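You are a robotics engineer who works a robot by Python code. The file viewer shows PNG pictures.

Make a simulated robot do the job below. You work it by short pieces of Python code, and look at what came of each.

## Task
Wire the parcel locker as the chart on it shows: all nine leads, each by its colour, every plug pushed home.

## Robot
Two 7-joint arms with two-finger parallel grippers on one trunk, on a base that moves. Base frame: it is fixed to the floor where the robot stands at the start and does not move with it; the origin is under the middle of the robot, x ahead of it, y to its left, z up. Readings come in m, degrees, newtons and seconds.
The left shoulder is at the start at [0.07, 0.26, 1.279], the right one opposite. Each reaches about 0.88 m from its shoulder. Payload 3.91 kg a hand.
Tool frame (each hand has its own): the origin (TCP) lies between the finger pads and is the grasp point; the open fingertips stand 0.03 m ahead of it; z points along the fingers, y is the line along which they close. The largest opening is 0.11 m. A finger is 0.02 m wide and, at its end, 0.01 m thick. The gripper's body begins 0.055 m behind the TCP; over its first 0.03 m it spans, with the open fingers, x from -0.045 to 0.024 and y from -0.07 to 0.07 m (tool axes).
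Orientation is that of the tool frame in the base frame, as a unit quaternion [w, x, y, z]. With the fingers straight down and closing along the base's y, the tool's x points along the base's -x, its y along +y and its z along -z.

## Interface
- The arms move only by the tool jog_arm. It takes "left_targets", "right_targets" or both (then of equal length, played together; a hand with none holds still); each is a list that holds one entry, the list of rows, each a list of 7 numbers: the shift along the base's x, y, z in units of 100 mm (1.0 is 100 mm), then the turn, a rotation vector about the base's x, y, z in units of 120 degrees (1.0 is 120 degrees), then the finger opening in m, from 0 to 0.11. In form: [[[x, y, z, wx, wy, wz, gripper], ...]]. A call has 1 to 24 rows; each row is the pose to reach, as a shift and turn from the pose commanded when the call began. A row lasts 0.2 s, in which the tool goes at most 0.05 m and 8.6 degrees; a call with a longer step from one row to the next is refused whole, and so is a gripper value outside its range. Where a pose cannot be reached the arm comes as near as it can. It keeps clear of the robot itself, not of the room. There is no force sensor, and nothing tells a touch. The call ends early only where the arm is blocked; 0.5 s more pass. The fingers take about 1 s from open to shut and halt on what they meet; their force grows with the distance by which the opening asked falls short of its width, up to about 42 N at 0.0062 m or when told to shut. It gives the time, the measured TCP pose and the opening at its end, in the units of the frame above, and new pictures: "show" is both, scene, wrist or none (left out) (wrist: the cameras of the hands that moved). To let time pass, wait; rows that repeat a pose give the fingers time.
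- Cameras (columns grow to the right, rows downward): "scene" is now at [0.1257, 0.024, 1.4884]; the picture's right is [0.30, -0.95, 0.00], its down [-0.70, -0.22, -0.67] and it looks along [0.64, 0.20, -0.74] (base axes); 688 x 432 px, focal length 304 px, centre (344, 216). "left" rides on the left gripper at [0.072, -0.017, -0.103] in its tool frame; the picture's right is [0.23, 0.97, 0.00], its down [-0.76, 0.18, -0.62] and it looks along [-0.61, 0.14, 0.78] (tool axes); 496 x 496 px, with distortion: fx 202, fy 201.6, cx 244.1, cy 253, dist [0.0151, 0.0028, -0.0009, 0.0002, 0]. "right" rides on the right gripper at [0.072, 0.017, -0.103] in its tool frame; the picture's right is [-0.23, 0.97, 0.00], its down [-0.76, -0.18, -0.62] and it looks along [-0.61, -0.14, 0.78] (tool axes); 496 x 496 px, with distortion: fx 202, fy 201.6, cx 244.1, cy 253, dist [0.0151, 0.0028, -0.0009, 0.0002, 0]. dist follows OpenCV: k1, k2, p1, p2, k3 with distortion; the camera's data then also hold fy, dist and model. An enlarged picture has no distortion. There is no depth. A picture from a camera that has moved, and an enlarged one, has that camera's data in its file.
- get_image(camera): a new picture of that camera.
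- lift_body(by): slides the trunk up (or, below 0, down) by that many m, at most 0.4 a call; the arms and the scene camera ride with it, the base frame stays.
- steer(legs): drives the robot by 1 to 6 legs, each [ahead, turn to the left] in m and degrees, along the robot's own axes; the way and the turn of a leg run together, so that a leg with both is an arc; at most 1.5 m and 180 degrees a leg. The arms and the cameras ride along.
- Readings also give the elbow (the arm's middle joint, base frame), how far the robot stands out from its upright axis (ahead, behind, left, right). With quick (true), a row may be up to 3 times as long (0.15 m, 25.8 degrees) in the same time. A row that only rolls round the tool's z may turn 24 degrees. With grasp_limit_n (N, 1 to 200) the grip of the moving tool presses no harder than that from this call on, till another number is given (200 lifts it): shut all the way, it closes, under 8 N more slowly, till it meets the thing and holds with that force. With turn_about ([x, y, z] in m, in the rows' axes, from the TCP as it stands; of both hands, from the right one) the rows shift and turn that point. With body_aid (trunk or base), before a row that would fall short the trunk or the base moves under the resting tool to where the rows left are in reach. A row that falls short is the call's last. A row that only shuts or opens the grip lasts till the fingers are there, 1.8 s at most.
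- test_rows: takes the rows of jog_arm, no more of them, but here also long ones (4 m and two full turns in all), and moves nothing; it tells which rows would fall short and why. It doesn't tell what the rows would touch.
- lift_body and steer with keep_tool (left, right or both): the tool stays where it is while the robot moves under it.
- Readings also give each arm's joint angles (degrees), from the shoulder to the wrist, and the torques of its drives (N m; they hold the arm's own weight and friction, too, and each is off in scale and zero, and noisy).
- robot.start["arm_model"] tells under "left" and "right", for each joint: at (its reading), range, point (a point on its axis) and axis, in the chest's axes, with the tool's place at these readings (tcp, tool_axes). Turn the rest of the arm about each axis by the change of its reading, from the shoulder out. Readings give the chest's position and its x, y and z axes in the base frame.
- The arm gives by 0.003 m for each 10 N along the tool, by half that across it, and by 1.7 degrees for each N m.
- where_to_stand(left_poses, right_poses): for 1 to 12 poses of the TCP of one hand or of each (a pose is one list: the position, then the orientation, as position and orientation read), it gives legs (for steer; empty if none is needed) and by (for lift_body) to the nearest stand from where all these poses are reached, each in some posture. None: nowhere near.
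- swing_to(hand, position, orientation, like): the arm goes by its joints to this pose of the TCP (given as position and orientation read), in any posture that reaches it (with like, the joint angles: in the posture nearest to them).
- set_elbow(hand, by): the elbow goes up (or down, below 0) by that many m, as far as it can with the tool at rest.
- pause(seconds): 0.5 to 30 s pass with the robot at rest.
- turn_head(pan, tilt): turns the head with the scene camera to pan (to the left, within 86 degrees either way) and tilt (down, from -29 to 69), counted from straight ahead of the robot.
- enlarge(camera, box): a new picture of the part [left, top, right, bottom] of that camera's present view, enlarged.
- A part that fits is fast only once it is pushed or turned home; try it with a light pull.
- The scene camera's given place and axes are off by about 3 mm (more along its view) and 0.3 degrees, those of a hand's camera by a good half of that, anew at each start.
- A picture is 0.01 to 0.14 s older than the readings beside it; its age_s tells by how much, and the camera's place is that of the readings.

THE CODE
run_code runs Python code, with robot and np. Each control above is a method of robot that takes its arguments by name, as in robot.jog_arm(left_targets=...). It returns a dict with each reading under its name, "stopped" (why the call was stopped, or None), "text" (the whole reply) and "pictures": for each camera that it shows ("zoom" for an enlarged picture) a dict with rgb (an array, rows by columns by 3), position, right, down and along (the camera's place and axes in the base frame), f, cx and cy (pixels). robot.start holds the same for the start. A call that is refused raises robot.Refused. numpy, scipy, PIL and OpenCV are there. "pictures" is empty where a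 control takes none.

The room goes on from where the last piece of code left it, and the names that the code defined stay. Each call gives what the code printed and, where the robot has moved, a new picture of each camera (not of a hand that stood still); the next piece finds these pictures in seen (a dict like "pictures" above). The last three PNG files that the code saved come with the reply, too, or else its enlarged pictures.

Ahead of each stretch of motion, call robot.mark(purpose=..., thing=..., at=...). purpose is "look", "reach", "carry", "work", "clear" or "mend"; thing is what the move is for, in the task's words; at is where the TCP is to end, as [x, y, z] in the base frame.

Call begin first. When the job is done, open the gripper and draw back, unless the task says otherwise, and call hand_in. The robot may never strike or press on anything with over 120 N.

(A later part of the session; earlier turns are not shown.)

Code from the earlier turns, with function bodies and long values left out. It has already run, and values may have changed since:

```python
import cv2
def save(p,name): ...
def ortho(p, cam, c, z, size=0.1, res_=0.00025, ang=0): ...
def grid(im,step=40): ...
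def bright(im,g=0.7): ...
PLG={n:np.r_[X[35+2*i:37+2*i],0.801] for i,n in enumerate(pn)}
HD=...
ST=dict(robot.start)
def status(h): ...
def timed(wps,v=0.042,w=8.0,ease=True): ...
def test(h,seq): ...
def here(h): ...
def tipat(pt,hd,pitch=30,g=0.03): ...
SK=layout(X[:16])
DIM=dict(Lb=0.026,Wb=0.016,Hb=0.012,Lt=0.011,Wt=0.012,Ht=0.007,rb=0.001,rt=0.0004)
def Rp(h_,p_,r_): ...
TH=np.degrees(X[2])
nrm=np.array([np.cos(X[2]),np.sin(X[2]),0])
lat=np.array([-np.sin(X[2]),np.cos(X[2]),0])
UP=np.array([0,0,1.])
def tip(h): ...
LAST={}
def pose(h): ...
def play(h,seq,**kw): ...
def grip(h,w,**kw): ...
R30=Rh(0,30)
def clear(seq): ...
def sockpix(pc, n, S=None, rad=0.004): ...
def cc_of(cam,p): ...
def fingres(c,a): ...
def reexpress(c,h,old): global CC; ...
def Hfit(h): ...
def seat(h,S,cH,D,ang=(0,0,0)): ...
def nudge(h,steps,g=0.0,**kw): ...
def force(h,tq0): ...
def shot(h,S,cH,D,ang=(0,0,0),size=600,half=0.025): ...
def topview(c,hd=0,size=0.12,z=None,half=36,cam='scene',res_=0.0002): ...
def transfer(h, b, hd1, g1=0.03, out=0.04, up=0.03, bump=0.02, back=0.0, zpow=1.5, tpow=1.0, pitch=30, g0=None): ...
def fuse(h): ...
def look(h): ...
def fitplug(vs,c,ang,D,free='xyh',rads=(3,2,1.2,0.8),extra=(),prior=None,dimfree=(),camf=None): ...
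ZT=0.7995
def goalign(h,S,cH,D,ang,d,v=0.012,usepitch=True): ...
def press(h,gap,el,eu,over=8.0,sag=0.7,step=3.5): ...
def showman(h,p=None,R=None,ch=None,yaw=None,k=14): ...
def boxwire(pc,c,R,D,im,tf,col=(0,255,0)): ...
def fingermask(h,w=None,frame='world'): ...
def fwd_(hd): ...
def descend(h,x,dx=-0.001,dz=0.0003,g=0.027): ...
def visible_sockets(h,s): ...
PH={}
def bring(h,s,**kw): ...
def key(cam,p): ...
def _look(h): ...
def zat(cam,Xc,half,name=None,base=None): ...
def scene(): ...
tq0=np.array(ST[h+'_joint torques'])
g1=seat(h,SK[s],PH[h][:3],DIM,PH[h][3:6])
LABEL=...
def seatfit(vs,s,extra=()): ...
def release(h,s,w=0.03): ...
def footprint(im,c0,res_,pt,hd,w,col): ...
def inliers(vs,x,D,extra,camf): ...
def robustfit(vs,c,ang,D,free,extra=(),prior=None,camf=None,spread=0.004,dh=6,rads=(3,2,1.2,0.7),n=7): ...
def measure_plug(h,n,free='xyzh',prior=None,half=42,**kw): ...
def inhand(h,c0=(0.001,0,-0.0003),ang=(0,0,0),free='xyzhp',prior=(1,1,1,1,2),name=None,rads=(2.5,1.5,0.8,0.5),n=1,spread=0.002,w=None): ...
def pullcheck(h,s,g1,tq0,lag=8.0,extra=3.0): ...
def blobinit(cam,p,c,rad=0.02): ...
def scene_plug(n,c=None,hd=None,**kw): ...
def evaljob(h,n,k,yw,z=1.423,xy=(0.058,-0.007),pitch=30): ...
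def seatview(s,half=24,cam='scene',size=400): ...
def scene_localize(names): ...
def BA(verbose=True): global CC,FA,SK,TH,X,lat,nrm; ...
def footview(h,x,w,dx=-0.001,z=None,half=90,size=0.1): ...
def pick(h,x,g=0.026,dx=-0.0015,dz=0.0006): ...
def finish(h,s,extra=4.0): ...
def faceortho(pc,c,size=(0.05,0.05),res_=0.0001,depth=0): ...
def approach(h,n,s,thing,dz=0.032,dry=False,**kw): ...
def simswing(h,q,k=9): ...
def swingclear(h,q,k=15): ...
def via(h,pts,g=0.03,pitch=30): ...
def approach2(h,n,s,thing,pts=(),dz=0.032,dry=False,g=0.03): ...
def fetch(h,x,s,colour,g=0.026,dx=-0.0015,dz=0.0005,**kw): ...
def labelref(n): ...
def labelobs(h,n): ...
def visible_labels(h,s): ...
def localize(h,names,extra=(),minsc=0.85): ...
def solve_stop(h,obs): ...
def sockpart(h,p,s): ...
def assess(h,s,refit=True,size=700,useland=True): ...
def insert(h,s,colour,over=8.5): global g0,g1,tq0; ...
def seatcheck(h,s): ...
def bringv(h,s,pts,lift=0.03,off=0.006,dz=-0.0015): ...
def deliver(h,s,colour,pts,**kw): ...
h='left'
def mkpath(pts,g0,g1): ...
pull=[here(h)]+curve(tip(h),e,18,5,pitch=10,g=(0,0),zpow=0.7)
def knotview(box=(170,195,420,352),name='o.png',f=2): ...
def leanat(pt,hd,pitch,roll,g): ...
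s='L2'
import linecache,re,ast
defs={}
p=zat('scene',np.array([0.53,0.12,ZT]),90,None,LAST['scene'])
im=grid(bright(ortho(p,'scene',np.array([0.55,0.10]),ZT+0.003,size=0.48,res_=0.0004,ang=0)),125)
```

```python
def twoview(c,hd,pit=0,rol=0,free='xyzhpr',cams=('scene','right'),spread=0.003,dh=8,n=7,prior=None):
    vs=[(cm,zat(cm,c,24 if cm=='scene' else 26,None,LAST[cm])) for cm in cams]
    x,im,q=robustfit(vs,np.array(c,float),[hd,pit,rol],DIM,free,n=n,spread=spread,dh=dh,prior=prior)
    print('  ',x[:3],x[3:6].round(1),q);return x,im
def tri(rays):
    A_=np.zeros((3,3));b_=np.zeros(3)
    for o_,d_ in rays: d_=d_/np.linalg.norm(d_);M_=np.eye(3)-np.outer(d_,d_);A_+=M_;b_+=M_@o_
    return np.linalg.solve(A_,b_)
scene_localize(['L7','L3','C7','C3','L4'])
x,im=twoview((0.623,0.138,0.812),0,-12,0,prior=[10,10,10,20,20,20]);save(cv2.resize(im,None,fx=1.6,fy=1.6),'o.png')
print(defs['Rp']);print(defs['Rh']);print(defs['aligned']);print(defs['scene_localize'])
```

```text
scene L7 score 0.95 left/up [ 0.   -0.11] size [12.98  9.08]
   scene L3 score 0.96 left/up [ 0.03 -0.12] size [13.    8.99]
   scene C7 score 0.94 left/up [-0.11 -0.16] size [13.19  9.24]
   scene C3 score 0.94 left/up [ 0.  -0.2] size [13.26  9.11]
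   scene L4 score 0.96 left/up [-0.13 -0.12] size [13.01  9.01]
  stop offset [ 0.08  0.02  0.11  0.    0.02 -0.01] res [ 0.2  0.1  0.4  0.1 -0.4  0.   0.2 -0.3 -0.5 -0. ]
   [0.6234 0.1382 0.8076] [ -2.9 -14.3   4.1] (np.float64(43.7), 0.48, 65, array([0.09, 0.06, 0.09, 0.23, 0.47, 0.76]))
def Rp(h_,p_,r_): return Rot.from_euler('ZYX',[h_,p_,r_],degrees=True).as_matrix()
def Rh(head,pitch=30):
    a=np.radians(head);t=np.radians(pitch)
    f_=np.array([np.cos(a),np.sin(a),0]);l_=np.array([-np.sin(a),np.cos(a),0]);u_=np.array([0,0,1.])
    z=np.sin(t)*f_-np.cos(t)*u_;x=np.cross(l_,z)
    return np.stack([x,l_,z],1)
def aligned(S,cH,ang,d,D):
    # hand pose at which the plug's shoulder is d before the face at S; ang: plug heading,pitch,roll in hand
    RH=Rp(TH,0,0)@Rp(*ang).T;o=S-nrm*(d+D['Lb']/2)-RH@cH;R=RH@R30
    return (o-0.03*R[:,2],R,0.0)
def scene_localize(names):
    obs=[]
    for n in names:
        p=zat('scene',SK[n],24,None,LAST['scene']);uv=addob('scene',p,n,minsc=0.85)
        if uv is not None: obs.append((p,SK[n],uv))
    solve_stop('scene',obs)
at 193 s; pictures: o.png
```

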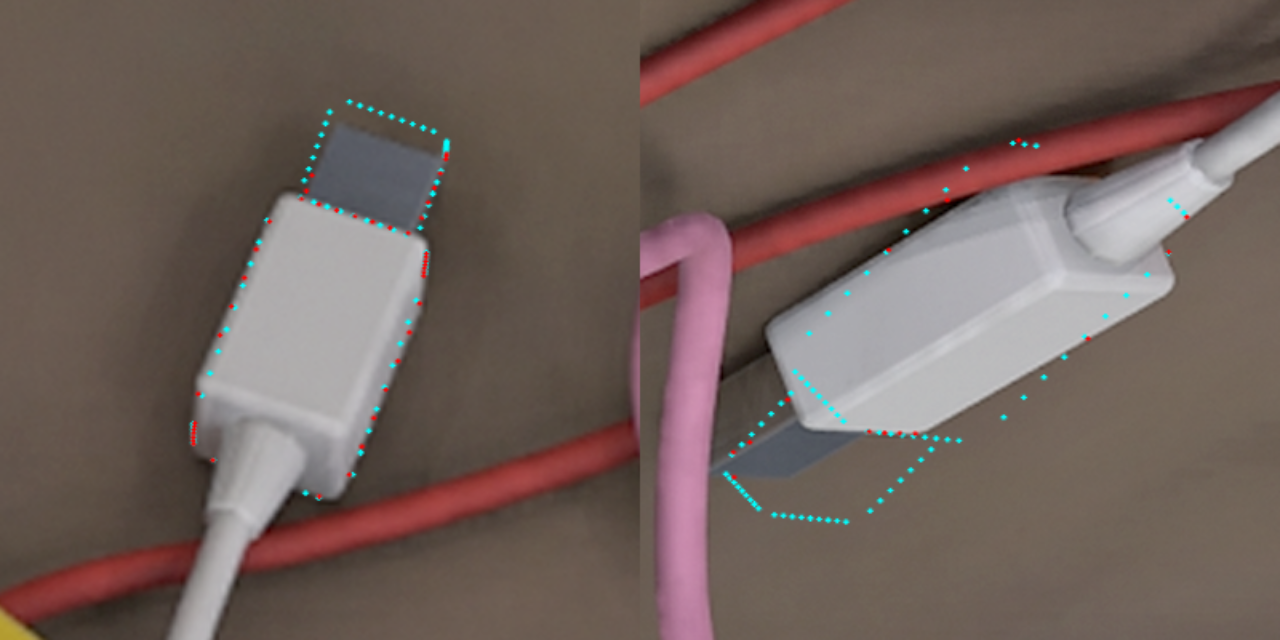

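```python
x,im=twoview((0.6235,0.138,0.8085),-2,12,0,prior=[10,10,10,20,20,20]);XW=x.copy()
x2,im2=twoview((0.571,0.155,0.822),66,0,0,prior=[10,10,10,20,20,20],spread=0.004)
save(cv2.resize(np.vstack([im,im2]),None,fx=1.4,fy=1.4),'o.png')
PLG['w2']=XW[:3].copy();HD['w2']=XW[3]
for pt in (30,22,18): print(pt,evaljob('left','w2','C1',6.67,pitch=pt)[0])
```

```text
[0.6235 0.1382 0.8078] [-2.   6.4  1.2] (np.float64(70.7), 0.32, 86, array([0.06, 0.04, 0.06, 0.23, 0.22, 0.41]))
   [0.5703 0.1551 0.8191] [71.2 -9.8  5.3] (np.float64(70.7), 0.52, 93, array([0.04, 0.06, 0.12, 0.11, 0.33, 0.43]))
30 12.266192867365282
22 15.37999854318564
18 16.00000000000002
at 193 s; pictures: o.png
```

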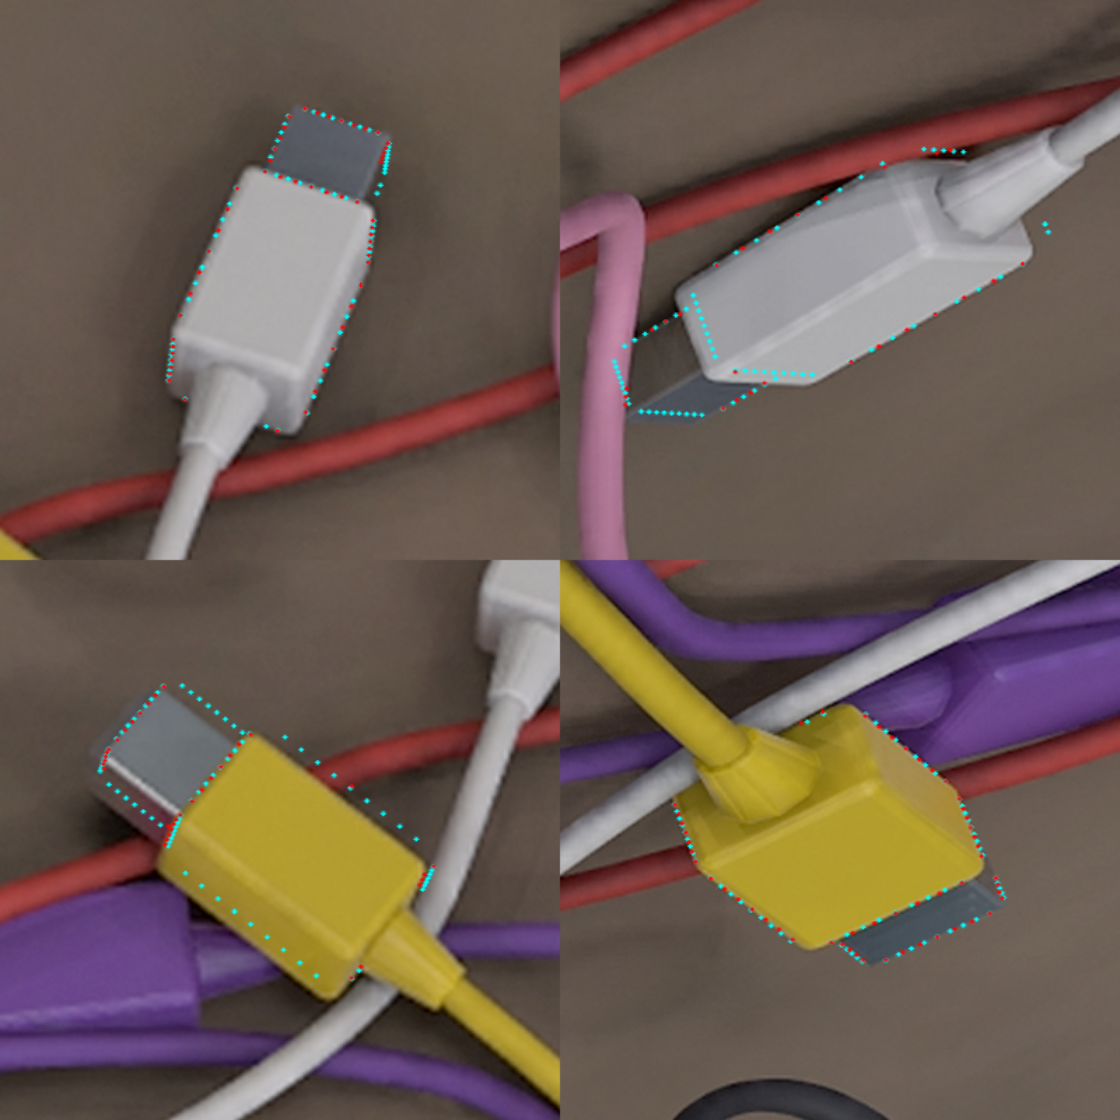

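```python
def gpose(x,dx=-0.0015,dz=0.0005,back=0.0,up=0.0,g=0.026,dh=0):
    Rq=Rp(x[3]+dh,x[4],x[5]);R=Rq@R30;t=x[:3]+Rq@np.array([dx,0,dz])-back*R[:,2]+UP*up
    return (t-0.03*R[:,2],R,g)
def pick2(h,x,g=0.026,dx=-0.0015,dz=0.0005,dh=0,close=True):
    seq=timed([here(h),gpose(x,dx,dz,up=0.012,g=g,dh=dh),gpose(x,dx,dz,g=g,dh=dh)],v=0.018);t_=test(h,seq)
    if 'every row' not in t_: print(t_);return False
    play(h,seq);xa,ima=inhand(h,(-dx,0,-dz),(-dh,0,0),n=5,prior=(2,2,1,2,2),w=g)
    if not close or abs(xa[1])>0.003 or abs(xa[0])>0.0045 or abs(xa[2])>0.0025 or abs(xa[3]+dh)>6: save(ima,'o.png');print('check before closing');return False
    grip(h,0.0);xb,imb=inhand(h,(xa[0],0,xa[2]),(0,xa[4],0),free='yzhp',prior=(0.4,1,0.6,3));PH[h]=xb
    save(np.hstack([ima,imb]),'g.png');return 0.0135<ST[h+'_gripper_width']<0.0158
a=tip(h);pre=XW[:3]+UP*0.032-0.008*fwd_(-2)
w=mkpath([(a-0.05*nrm+0.025*UP,9.3,30),(np.array((0.535,0.31,1.07)),6,30),(np.array((0.545,0.16,0.96)),0,27),(pre,-2,24)],0.03,0.028)
seq=timed(w)
w2_=[gpose(XW),gpose(XW,up=0.04)]+[tipat((0.56,0.14,0.93),0),tipat((0.54,0.22,1.06),5),tipat(SK['C1']-0.05*nrm,TH),tipat(SK['C1']-0.005*nrm,TH)]
t1=test(h,seq+w2_[:1]);t2=test(h,timed(w+w2_));print(len(seq),clear(seq),t1,'|',t2)
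if 'every row' in t1 and 'every row' in t2:
    robot.mark(purpose="reach",thing="white lead, second plug",at=gpose(XW)[0].tolist())
    play(h,seq);status(h)
    vs=[(h,zat(h,XW[:3],42,None,LAST[h]))]
    x,im,q=robustfit(vs,XW[:3],XW[3:6],DIM,'xyzh',extra=[fingermask(h)],prior=[5,5,1,10]);print(x,q)
    save(np.hstack([cv2.resize(im,(600,600)),footview(h,x,0.024)]),'o.png')
```

```text
15 hand clears face 36 mm, table 108 mm left hand would fall short: row 7, 8 (row 7: joint 5, 7 at its end (1 is at the shoulder); short by 0.02 m and 0.0 degrees; another posture of the arm reaches the last pose; with body_aid the robot looks for a place from which the rows are in reach) | left hand would fall short: row 4, 5, 12, 13, 14 (row 4: joint 5, 7 at its end (1 is at the shoulder); short by 0.021 m and 0.0 degrees; another posture of the arm reaches the last pose; with body_aid the robot looks for a place from which the rows are in reach)
at 193 s; pictures: scene
```

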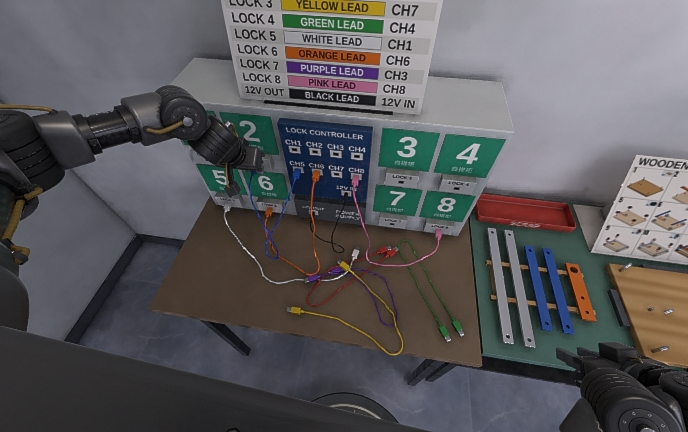

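```python
ok=None
for hm,pm in ((-5,22),(-12,22),(-18,20),(-25,15)):
    w=mkpath([(a-0.05*nrm+0.025*UP,9.3,30),(np.array((0.545,0.31,1.06)),hm*0.7,pm),(np.array((0.55,0.16,0.95)),hm,pm),(pre,-2,24)],0.03,0.028)
    seq=timed(w)
    w2_=[gpose(XW),gpose(XW,up=0.04)]+[tipat((0.565,0.14,0.93),hm*0.7,pm),tipat((0.555,0.22,1.06),hm,pm),tipat(SK['C1']-0.05*nrm,TH),tipat(SK['C1']-0.005*nrm,TH)]
    t1=test(h,seq+w2_[:1]);t2=test(h,timed(w+w2_));print(hm,pm,len(seq),clear(seq),t1[:100],'|',t2[:100])
    if 'every row' in t1 and 'every row' in t2: ok=(hm,pm);break
if ok:
    robot.mark(purpose="reach",thing="white lead, second plug",at=gpose(XW)[0].tolist())
    play(h,seq);status(h)
    vs=[(h,zat(h,XW[:3],42,None,LAST[h]))]
    x,im,q=robustfit(vs,XW[:3],XW[3:6],DIM,'xyzh',extra=[fingermask(h)],prior=[5,5,1,10]);print(x,q)
    save(np.hstack([cv2.resize(im,(600,600)),footview(h,x,0.024)]),'o.png')
```

```text
-5 22 14 hand clears face 36 mm, table 108 mm every row is in reach | every row is in reach
  err mm fwd/left/up: cam [0.6 0.4 0.5] reading [1.4 0.7 0.4] rot [-0.16  0.02 -0.14] w 0.0287
left tcp [0.6039 0.1393 0.8677] tip [0.6161 0.1388 0.8403] head/pitch/roll [-2.14 23.98 -0.16] w 0.0287 q [61.1, 11.1, -106.8, 71.1, -40.4, -36.9, 130.9] chest [ 0.0599 -0.0061  1.4229] 6.67 t 196.7
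[ 0.6227  0.1386  0.8072 -2.3503  6.3638  1.1853] (np.float64(45.9), 0.4, 56, array([0.41, 0.05, 0.35, 0.19]))
at 197 s; pictures: scene, left, o.png
```

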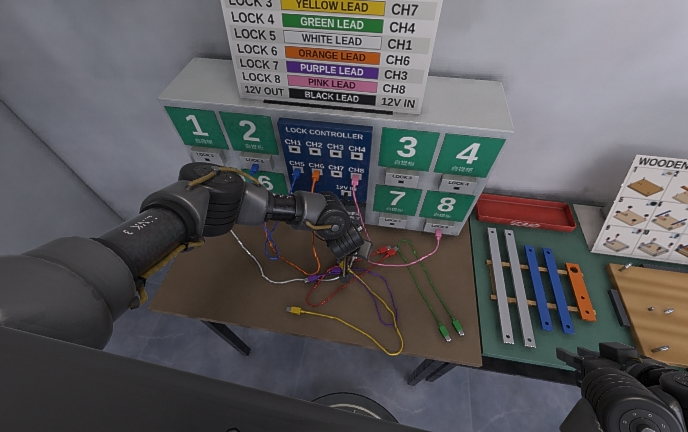

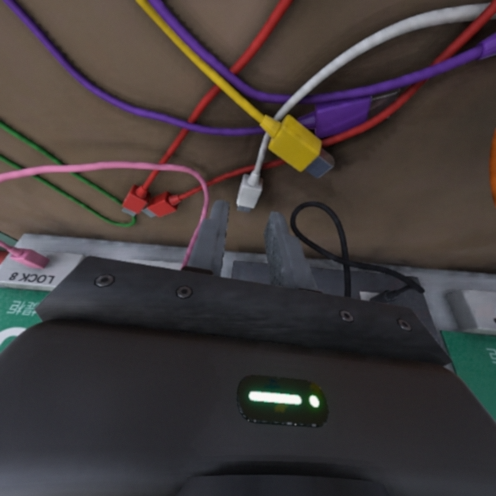

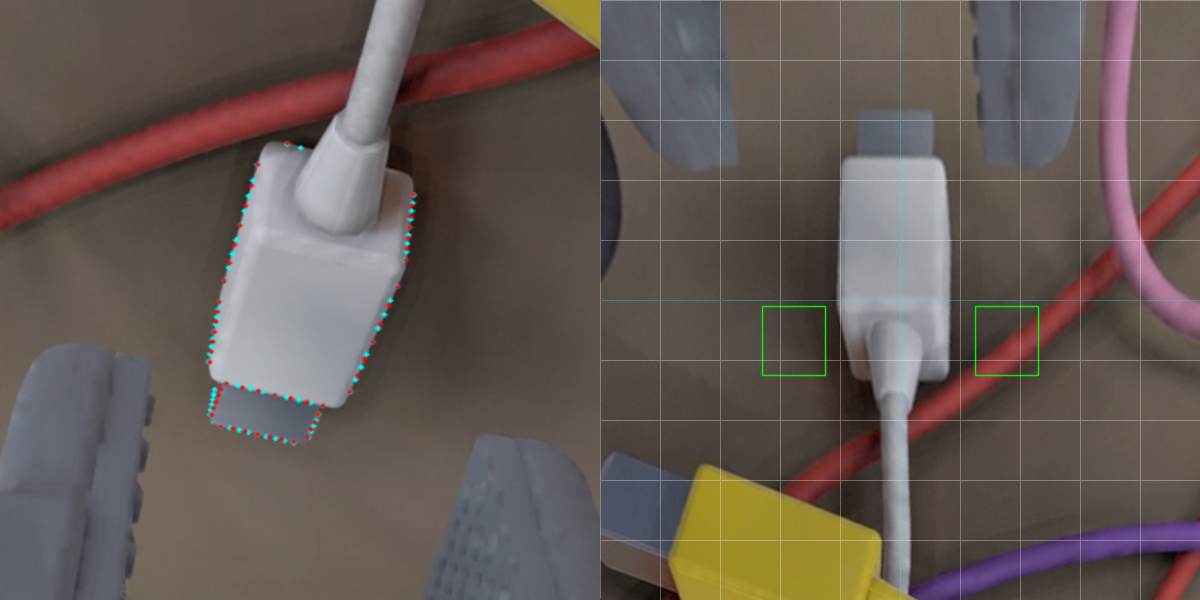

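```python
x[2]=0.8075
okp=pick2(h,x,g=0.023,dx=-0.0005,dz=0.0012);print(okp)
if okp: save(cv2.imread('g.png')[...,::-1].copy(),'o.png')
```

```text
err mm fwd/left/up: cam [-0.5  0.3  0.3] reading [-0.3  0.6  0.1] rot [ 0.11 -0.31 -0.16] w 0.0227
  in hand mm [ 1.56 -0.39 -1.  ] ang [ 0.29 -0.17  0.  ] (np.float64(38.0), 0.26, 47, array([0.43, 0.07, 0.25, 0.18, 0.37]))
  w 0.0149 t 198.3
  in hand mm [ 1.56 -0.36 -1.22] ang [ 0.06 -0.46  0.  ] (np.float64(14.0), 0.25, 19, array([0.06, 0.1 , 0.21, 0.31]))
True
at 198 s; pictures: scene, left, g.png, o.png
```

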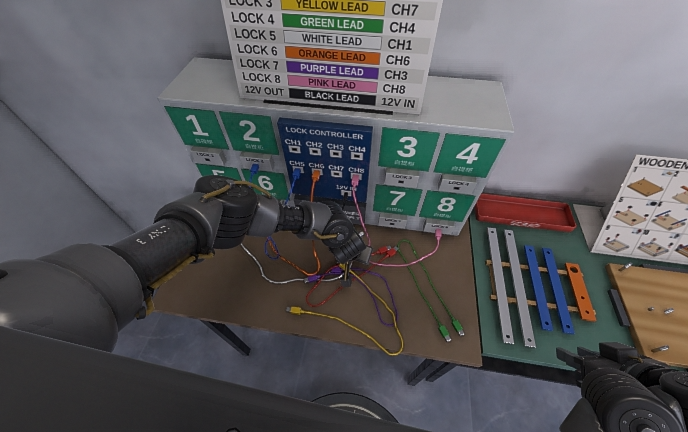

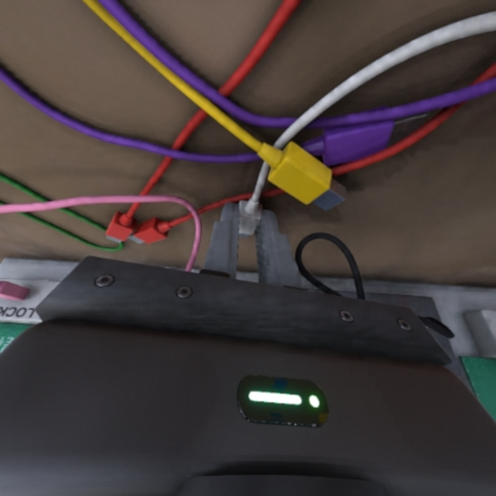

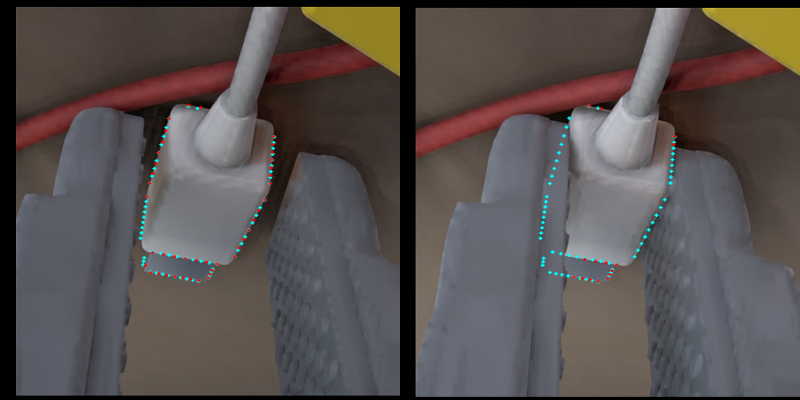

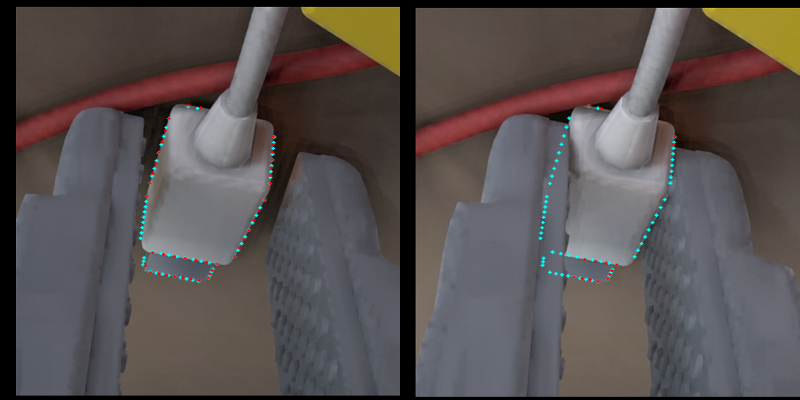

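```python
s='C1';a=tip(h)
w=mkpath([(a+np.array([-0.012,0,0.03]),-3,24),(np.array((0.57,0.145,0.91)),-5,22),(np.array((0.555,0.185,1.02)),-5,22)],0.0,0.0)
seq=timed(w,v=0.035);t1=test(h,seq+[tipat((0.57,0.25,1.10),-3,22),tipat(SK[s]-0.05*nrm,TH),tipat(SK[s]-0.005*nrm,TH)]);print(len(seq),clear(seq),t1)
if 'every row' in t1:
    robot.mark(purpose="carry",thing="white lead to CH1",at=tipat(SK[s]-0.0455*nrm,TH)[0].tolist())
    play(h,seq);status(h);scene();knotview((230,200,420,345),'o.png',2)
    look('right');p=zat('right',np.array([0.54,0.18,0.87]),70,None,LAST['right'])
    save(cv2.resize(bright(p['rgb']),(900,900),interpolation=cv2.INTER_CUBIC),'r.png')
```

```text
9 hand clears face 83 mm, table 91 mm every row is in reach
  err mm fwd/left/up: cam [-0.2  0.2 -0.4] reading [-0.6  0.8 -0.6] rot [-0.1   0.06  0.1 ] w 0.0149
left tcp [0.5436 0.1862 1.0474] tip [0.5548 0.1852 1.0196] head/pitch/roll [-4.9  21.94 -0.1 ] w 0.0149 q [78.6, 23.9, -99.8, 111.0, -73.4, -36.1, 162.3] chest [ 0.0585 -0.0054  1.4193] 6.67 t 200.5
at 201 s; pictures: scene, left, o.png, r.png
```

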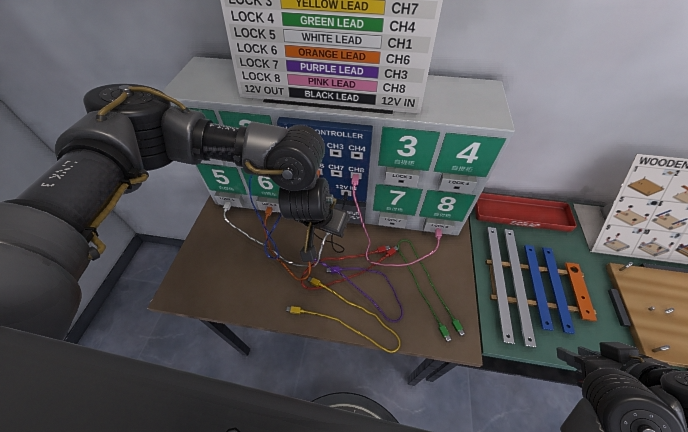

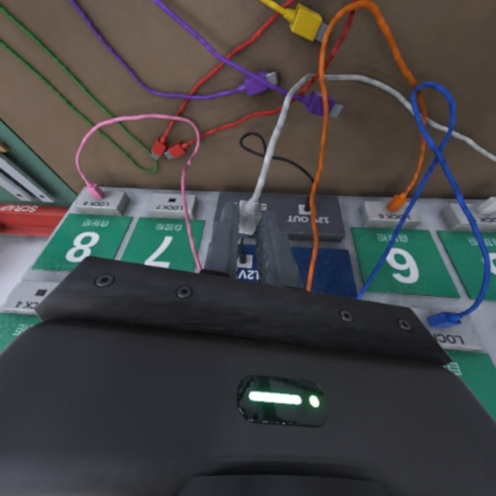

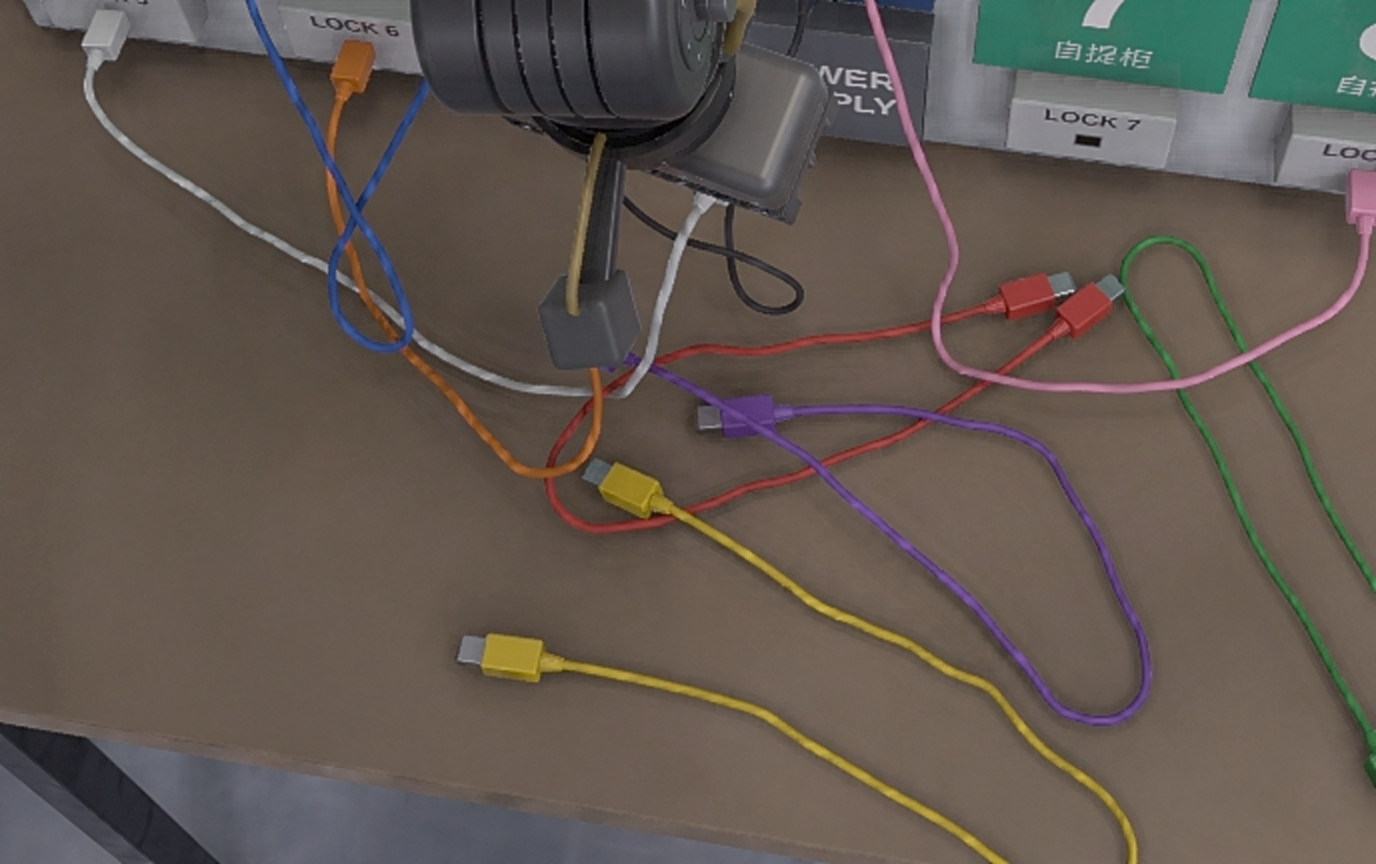

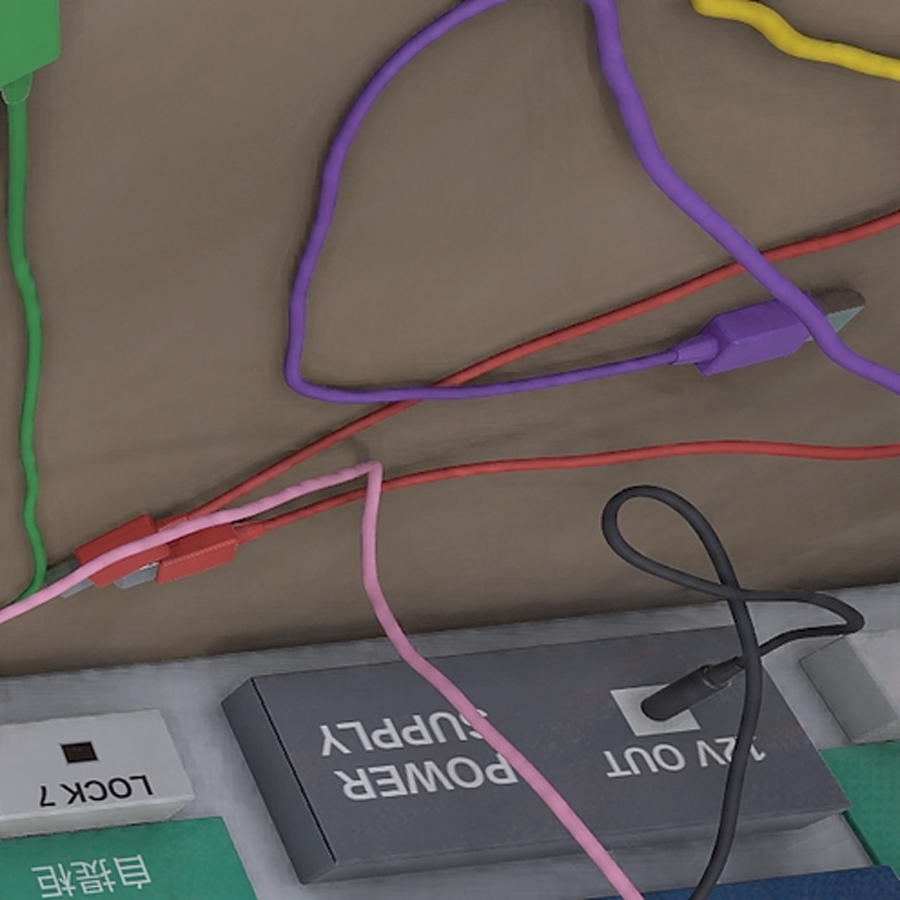

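```python
b=SK[s]-0.0455*nrm-0.006*lat-0.0015*UP
w=mkpath([(np.array((0.585,0.255,1.10)),-1,24),(b,TH,30)],0.0,0.0)
seq=timed(w,v=0.035);t1=test(h,seq+[tipat(SK[s]-0.025*nrm,TH),tipat(SK[s]-0.004*nrm,TH)]);print(len(seq),clear(seq),t1)
if 'every row' in t1:
    play(h,seq);status(h);g_,im=assess(h,s,size=800);save(im,'r.png');scene();knotview((230,200,420,345),'o.png',2)
```

```text
7 hand clears face 49 mm, table 305 mm every row is in reach
  err mm fwd/left/up: cam [-1.3 -1.4 -0.4] reading [-0.8 -1.6 -0.4] rot [ 0.03  0.13 -0.  ] w 0.0149
left tcp [0.6324 0.3081 1.1384] tip [0.6471 0.3105 1.1124] head/pitch/roll [ 9.1  29.87  0.03] w 0.0149 q [91.8, 35.4, -102.9, 103.8, -67.3, -29.4, 157.6] chest [ 0.06   -0.0047  1.4242] 6.67 t 202.5
  in hand mm [ 1.56 -0.37 -1.22] ang [ 0.04 -0.12  0.  ] (np.float64(12.8), 0.28, 19, array([0.06, 0.11, 0.18, 0.33]))
   left C2 score 0.95 left/up [-0.53 -0.97] size [13.2   9.02]
   left C3 score 0.93 left/up [-1.06 -1.04] size [13.31  9.08]
   left C4 score 0.94 left/up [-1.54 -1.06] size [13.25  9.06]
  stop offset [ 1.45  0.5   0.26 -0.06 -0.24  0.34] res [ 0.2  0.2 -0.2 -0.1 -0.2 -0.2]
   socket C1 edges {'L': -0.01, 'T': 0.05, 'B': -0.02}
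  stop offset [ 1.46  0.5   0.24 -0.12 -0.25  0.37] res [ 0.2  0.1 -0.2 -0.2 -0.2 -0.2  0.   0.1]
  shoulder gap 31.3 | tip left -7.20 up -2.84 mm | yaw/pitch/roll [0.06 0.01 0.02] torques [22.16, -0.27, 8.72, -0.63, 0.48, -0.48, 0.12]
at 203 s; pictures: scene, left, r.png, o.png
```

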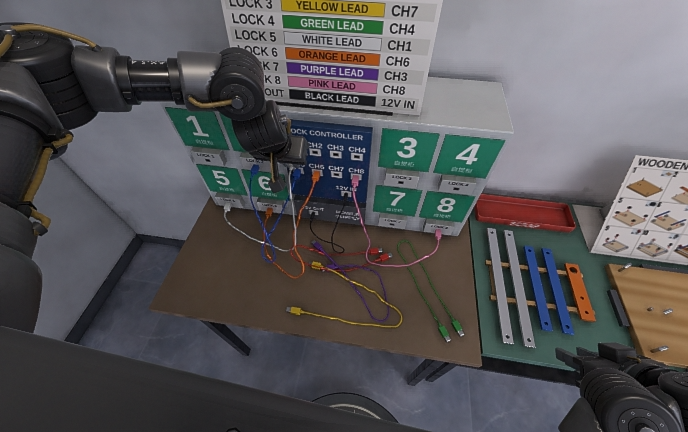

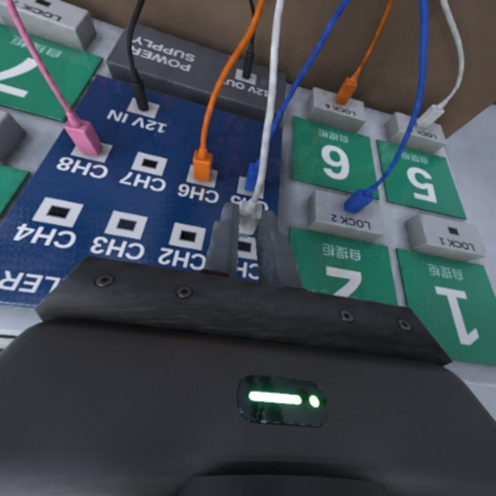

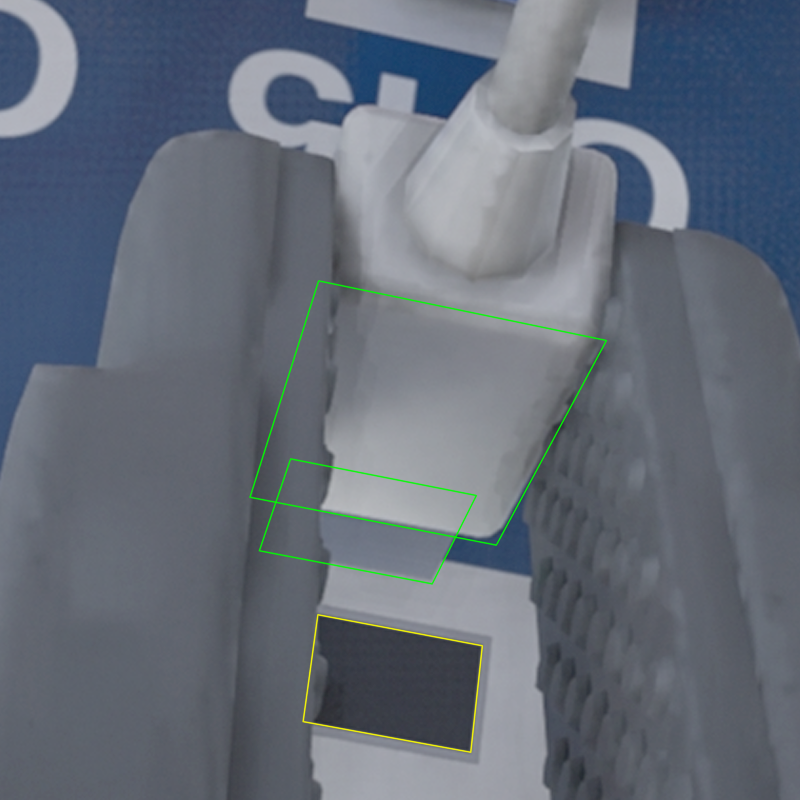

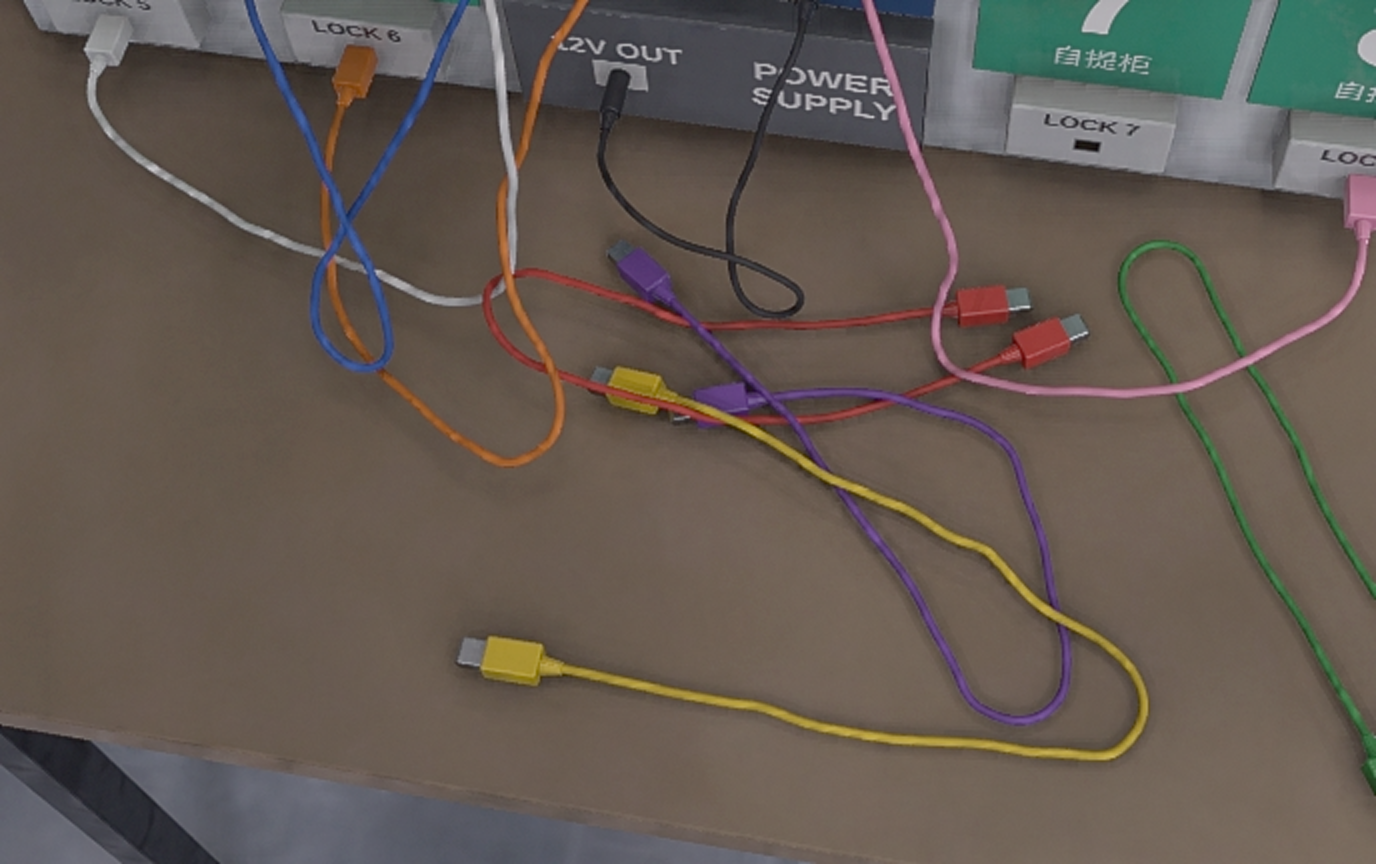

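```python
if insert(h,s,'white') and finish(h,s): save(seatcheck(h,s),'r.png')
```

```text
err mm fwd/left/up: cam [ 0.  -1.2  0.2] reading [ 0.4 -1.9 -0.3] rot [ 0.09 -0.04  0.02] w 0.0149
  in hand mm [ 1.56 -0.39 -1.22] ang [-0.02 -0.4   0.  ] (np.float64(13.4), 0.18, 18, array([0.06, 0.09, 0.18, 0.32]))
   left C2 score 0.95 left/up [0.19 0.57] size [13.14  8.95]
   left C3 score 0.94 left/up [-0.01  0.49] size [13.18  9.01]
   left C4 score 0.94 left/up [-0.15  0.43] size [13.29  9.02]
  stop offset [ 0.49 -0.24 -0.7  -0.07  0.07  0.23] res [ 0.   0.4 -0.2  0.   0.  -0.3]
   socket C1 edges {'L': -0.02, 'T': 0.14}
  stop offset [ 0.46 -0.24 -0.74 -0.34  0.05  0.38] res [ 0.1  0.1 -0.2 -0.2  0.  -0.3 -0.   0.4]
  shoulder gap 17.3 | tip left -0.62 up -0.10 mm | yaw/pitch/roll [-0.   -0.35  0.07] torques [22.42, -0.47, 8.68, -1.33, 0.54, -0.6, 0.15]
  moved fwd/left/up [17.2  1.6  0.6] asked (25.83, np.float64(0.62), -0.5) w 0.0149 
   left C2 score 0.96 left/up [ 1.11 -1.05] size [13.12  8.9 ]
   left C3 score 0.95 left/up [ 1.31 -1.13] size [13.2   8.95]
   left C4 score 0.95 left/up [ 1.49 -1.17] size [13.23  8.97]
  stop offset [-0.32 -1.05  1.35 -0.28 -0.16 -0.1 ] res [-0.1  0.2  0.1 -0.1  0.2 -0.3]
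  shoulder gap 0.7 | tip left -0.09 up 0.61 mm | yaw/pitch/roll [-0.25  0.49  0.07] torques [27.73, 2.01, 10.31, -5.81, 1.8, -3.25, 0.04]
force [13.8  3.5  1.6]
at 206 s; pictures: scene, right, left, o.png
```

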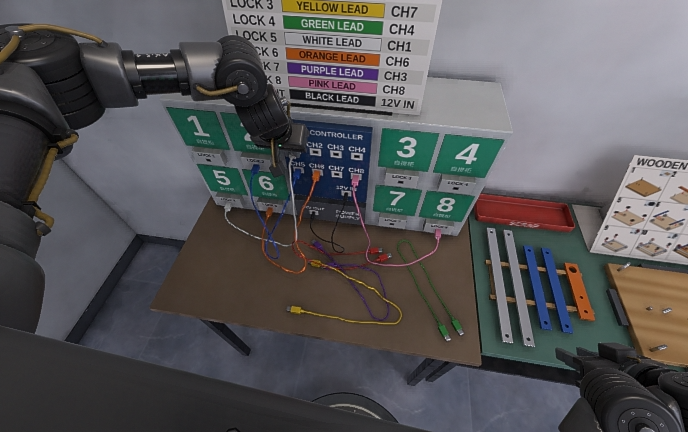

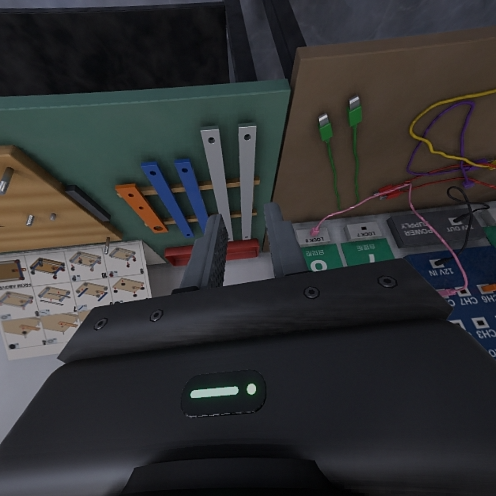

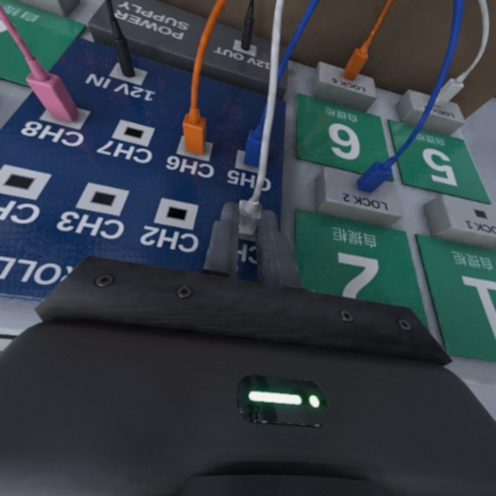

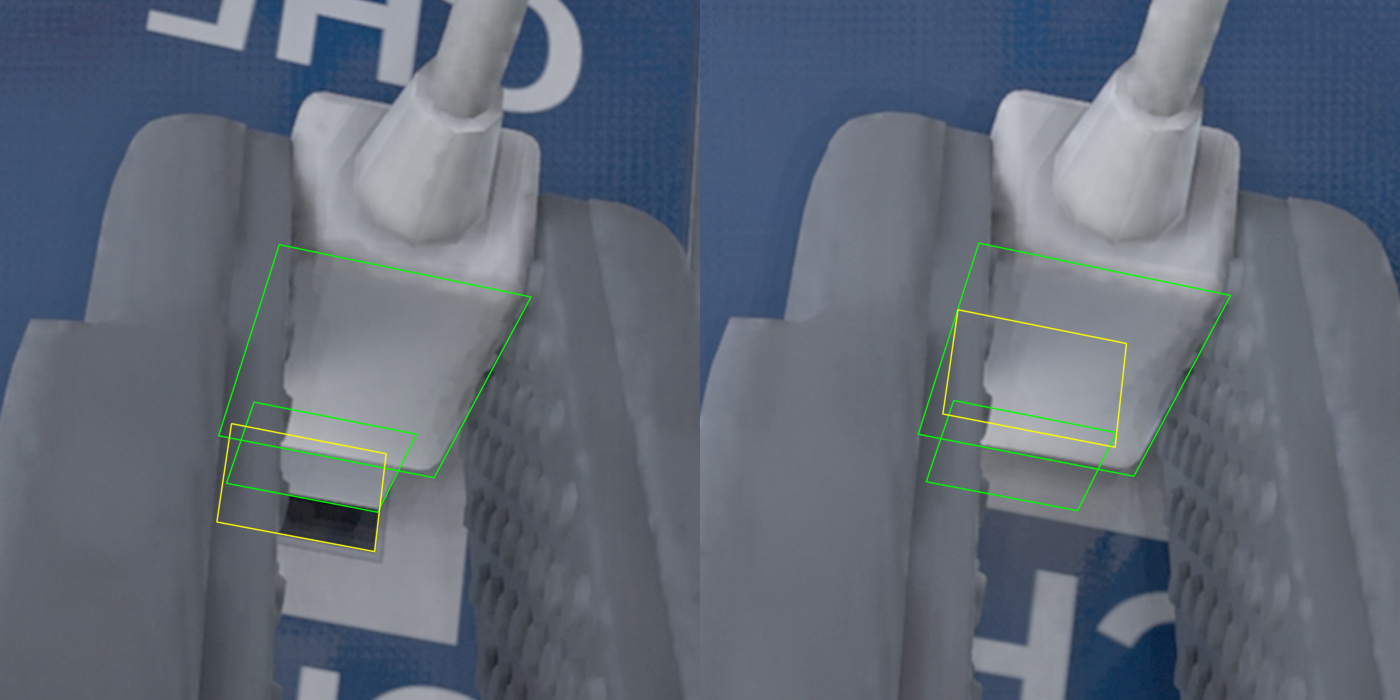

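```python
nudge(h,[(3.0,0,-0.3)]);localize(h,visible_sockets(h,s));g1b=seat(h,SK[s],PH[h][:3],DIM,PH[h][3:6]);print('force',force(h,tq0))
save(shot(h,SK[s],PH[h][:3],DIM,PH[h][3:6],size=700),'o.png')
```

```text
moved fwd/left/up [-0.5 -0.3  1.2] asked (3.0, 0, -0.3) w 0.0149 
   left C2 score 0.95 left/up [0.14 0.05] size [13.22  8.99]
   left C3 score 0.94 left/up [-0.25 -0.  ] size [13.32  9.04]
   left C4 score 0.94 left/up [-0.64 -0.03] size [13.32  9.07]
  stop offset [ 0.9  -0.17 -0.49 -0.04  0.06  0.26] res [ 0.4  0.3 -0.   0.  -0.3 -0.1]
  shoulder gap 0.7 | tip left 0.04 up 0.66 mm | yaw/pitch/roll [-0.26  0.88  0.11] torques [29.6, 1.71, 11.44, -6.86, 2.65, -4.12, 0.05]
force [18.9  2.7  2.1]
at 207 s; pictures: scene, o.png
```

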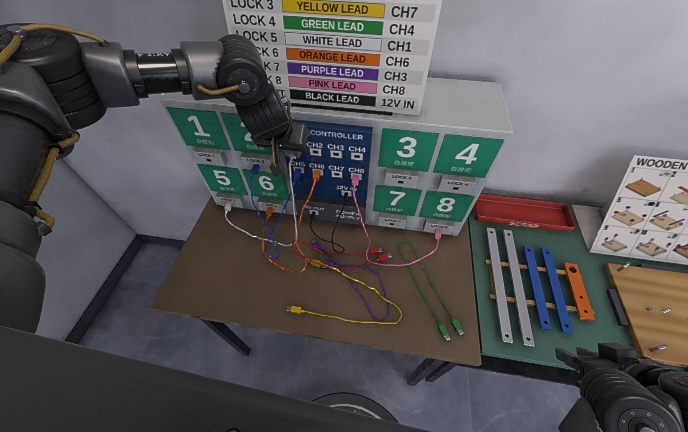

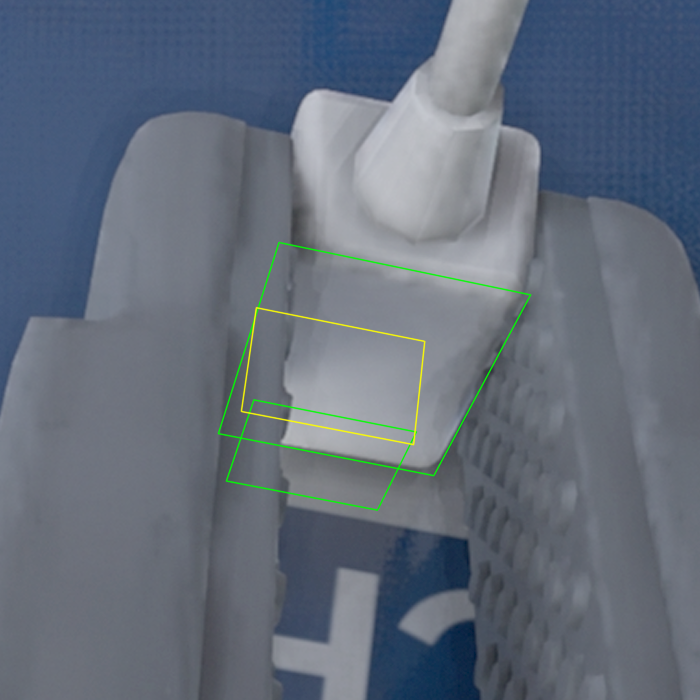

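```python
def finish2(h,s,lag,extra=4.0):
    robot.mark(purpose="work",thing="light pull on the plug in "+LABEL[s],at=(pose(h)[0]-0.001*nrm).tolist())
    pull(h,lag,extra,sag=0.6);localize(h,visible_sockets(h,s));g2=seat(h,SK[s],PH[h][:3],DIM,PH[h][3:6]);F=force(h,tq0);print('force',F)
    ok=g2[0]-g1[0]<0.0013 and g2[0]<0.0018;print('holds',ok)
    if ok: p=release(h,s);scene()
    return ok
if finish2(h,s,11.6): save(seatcheck(h,s),'r.png')
knotview((280,215,420,335),'o.png',2.2)
```

```text
moved fwd/left/up [-1.3 -0.2 -2. ] asked (-15.6, 0, 0.6) w 0.0149 
   left C2 score 0.95 left/up [-0.55 -0.51] size [13.22  9.03]
   left C3 score 0.93 left/up [-1.16 -0.52] size [13.26  9.09]
   left C4 score 0.93 left/up [-1.75 -0.48] size [13.3   9.11]
  stop offset [ 1.47  0.43 -0.43  0.03 -0.24  0.13] res [ 0.1 -0.1 -0.  -0.1 -0.1  0.1]
  shoulder gap 0.9 | tip left 0.02 up 0.64 mm | yaw/pitch/roll [ 0.03 -0.59  0.02] torques [20.75, 0.74, 7.82, 0.64, -0.22, 0.36, 0.14]
force [-8.8  1.8  2.2]
holds True
  w 0.0297 t 208.2
   left C2 score 0.96 left/up [1.04 0.22] size [13.05  8.87]
   left C3 score 0.95 left/up [1.49 0.22] size [13.19  8.95]
   left C4 score 0.95 left/up [1.93 0.28] size [13.14  8.94]
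  stop offset [-1.   -0.91  0.39 -0.04 -0.06 -0.26] res [-0.1 -0.1  0.1 -0.2  0.2  0.1]
   left C2 score 0.96 left/up [1.04 0.22] size [13.05  8.87]
   left C3 score 0.95 left/up [1.49 0.22] size [13.18  8.95]
   left C4 score 0.95 left/up [1.92 0.28] size [13.13  8.94]
  stop offset [-1.   -0.92  0.39 -0.04 -0.06 -0.26] res [-0.1 -0.1  0.1 -0.2  0.2  0.1]
  seat of C1 if on axis: gap -0.07 left 0.15 (0.49, 40, array([0.14, 0.05, 0.01]))
at 208 s; pictures: scene, right, left, r.png, o.png
```

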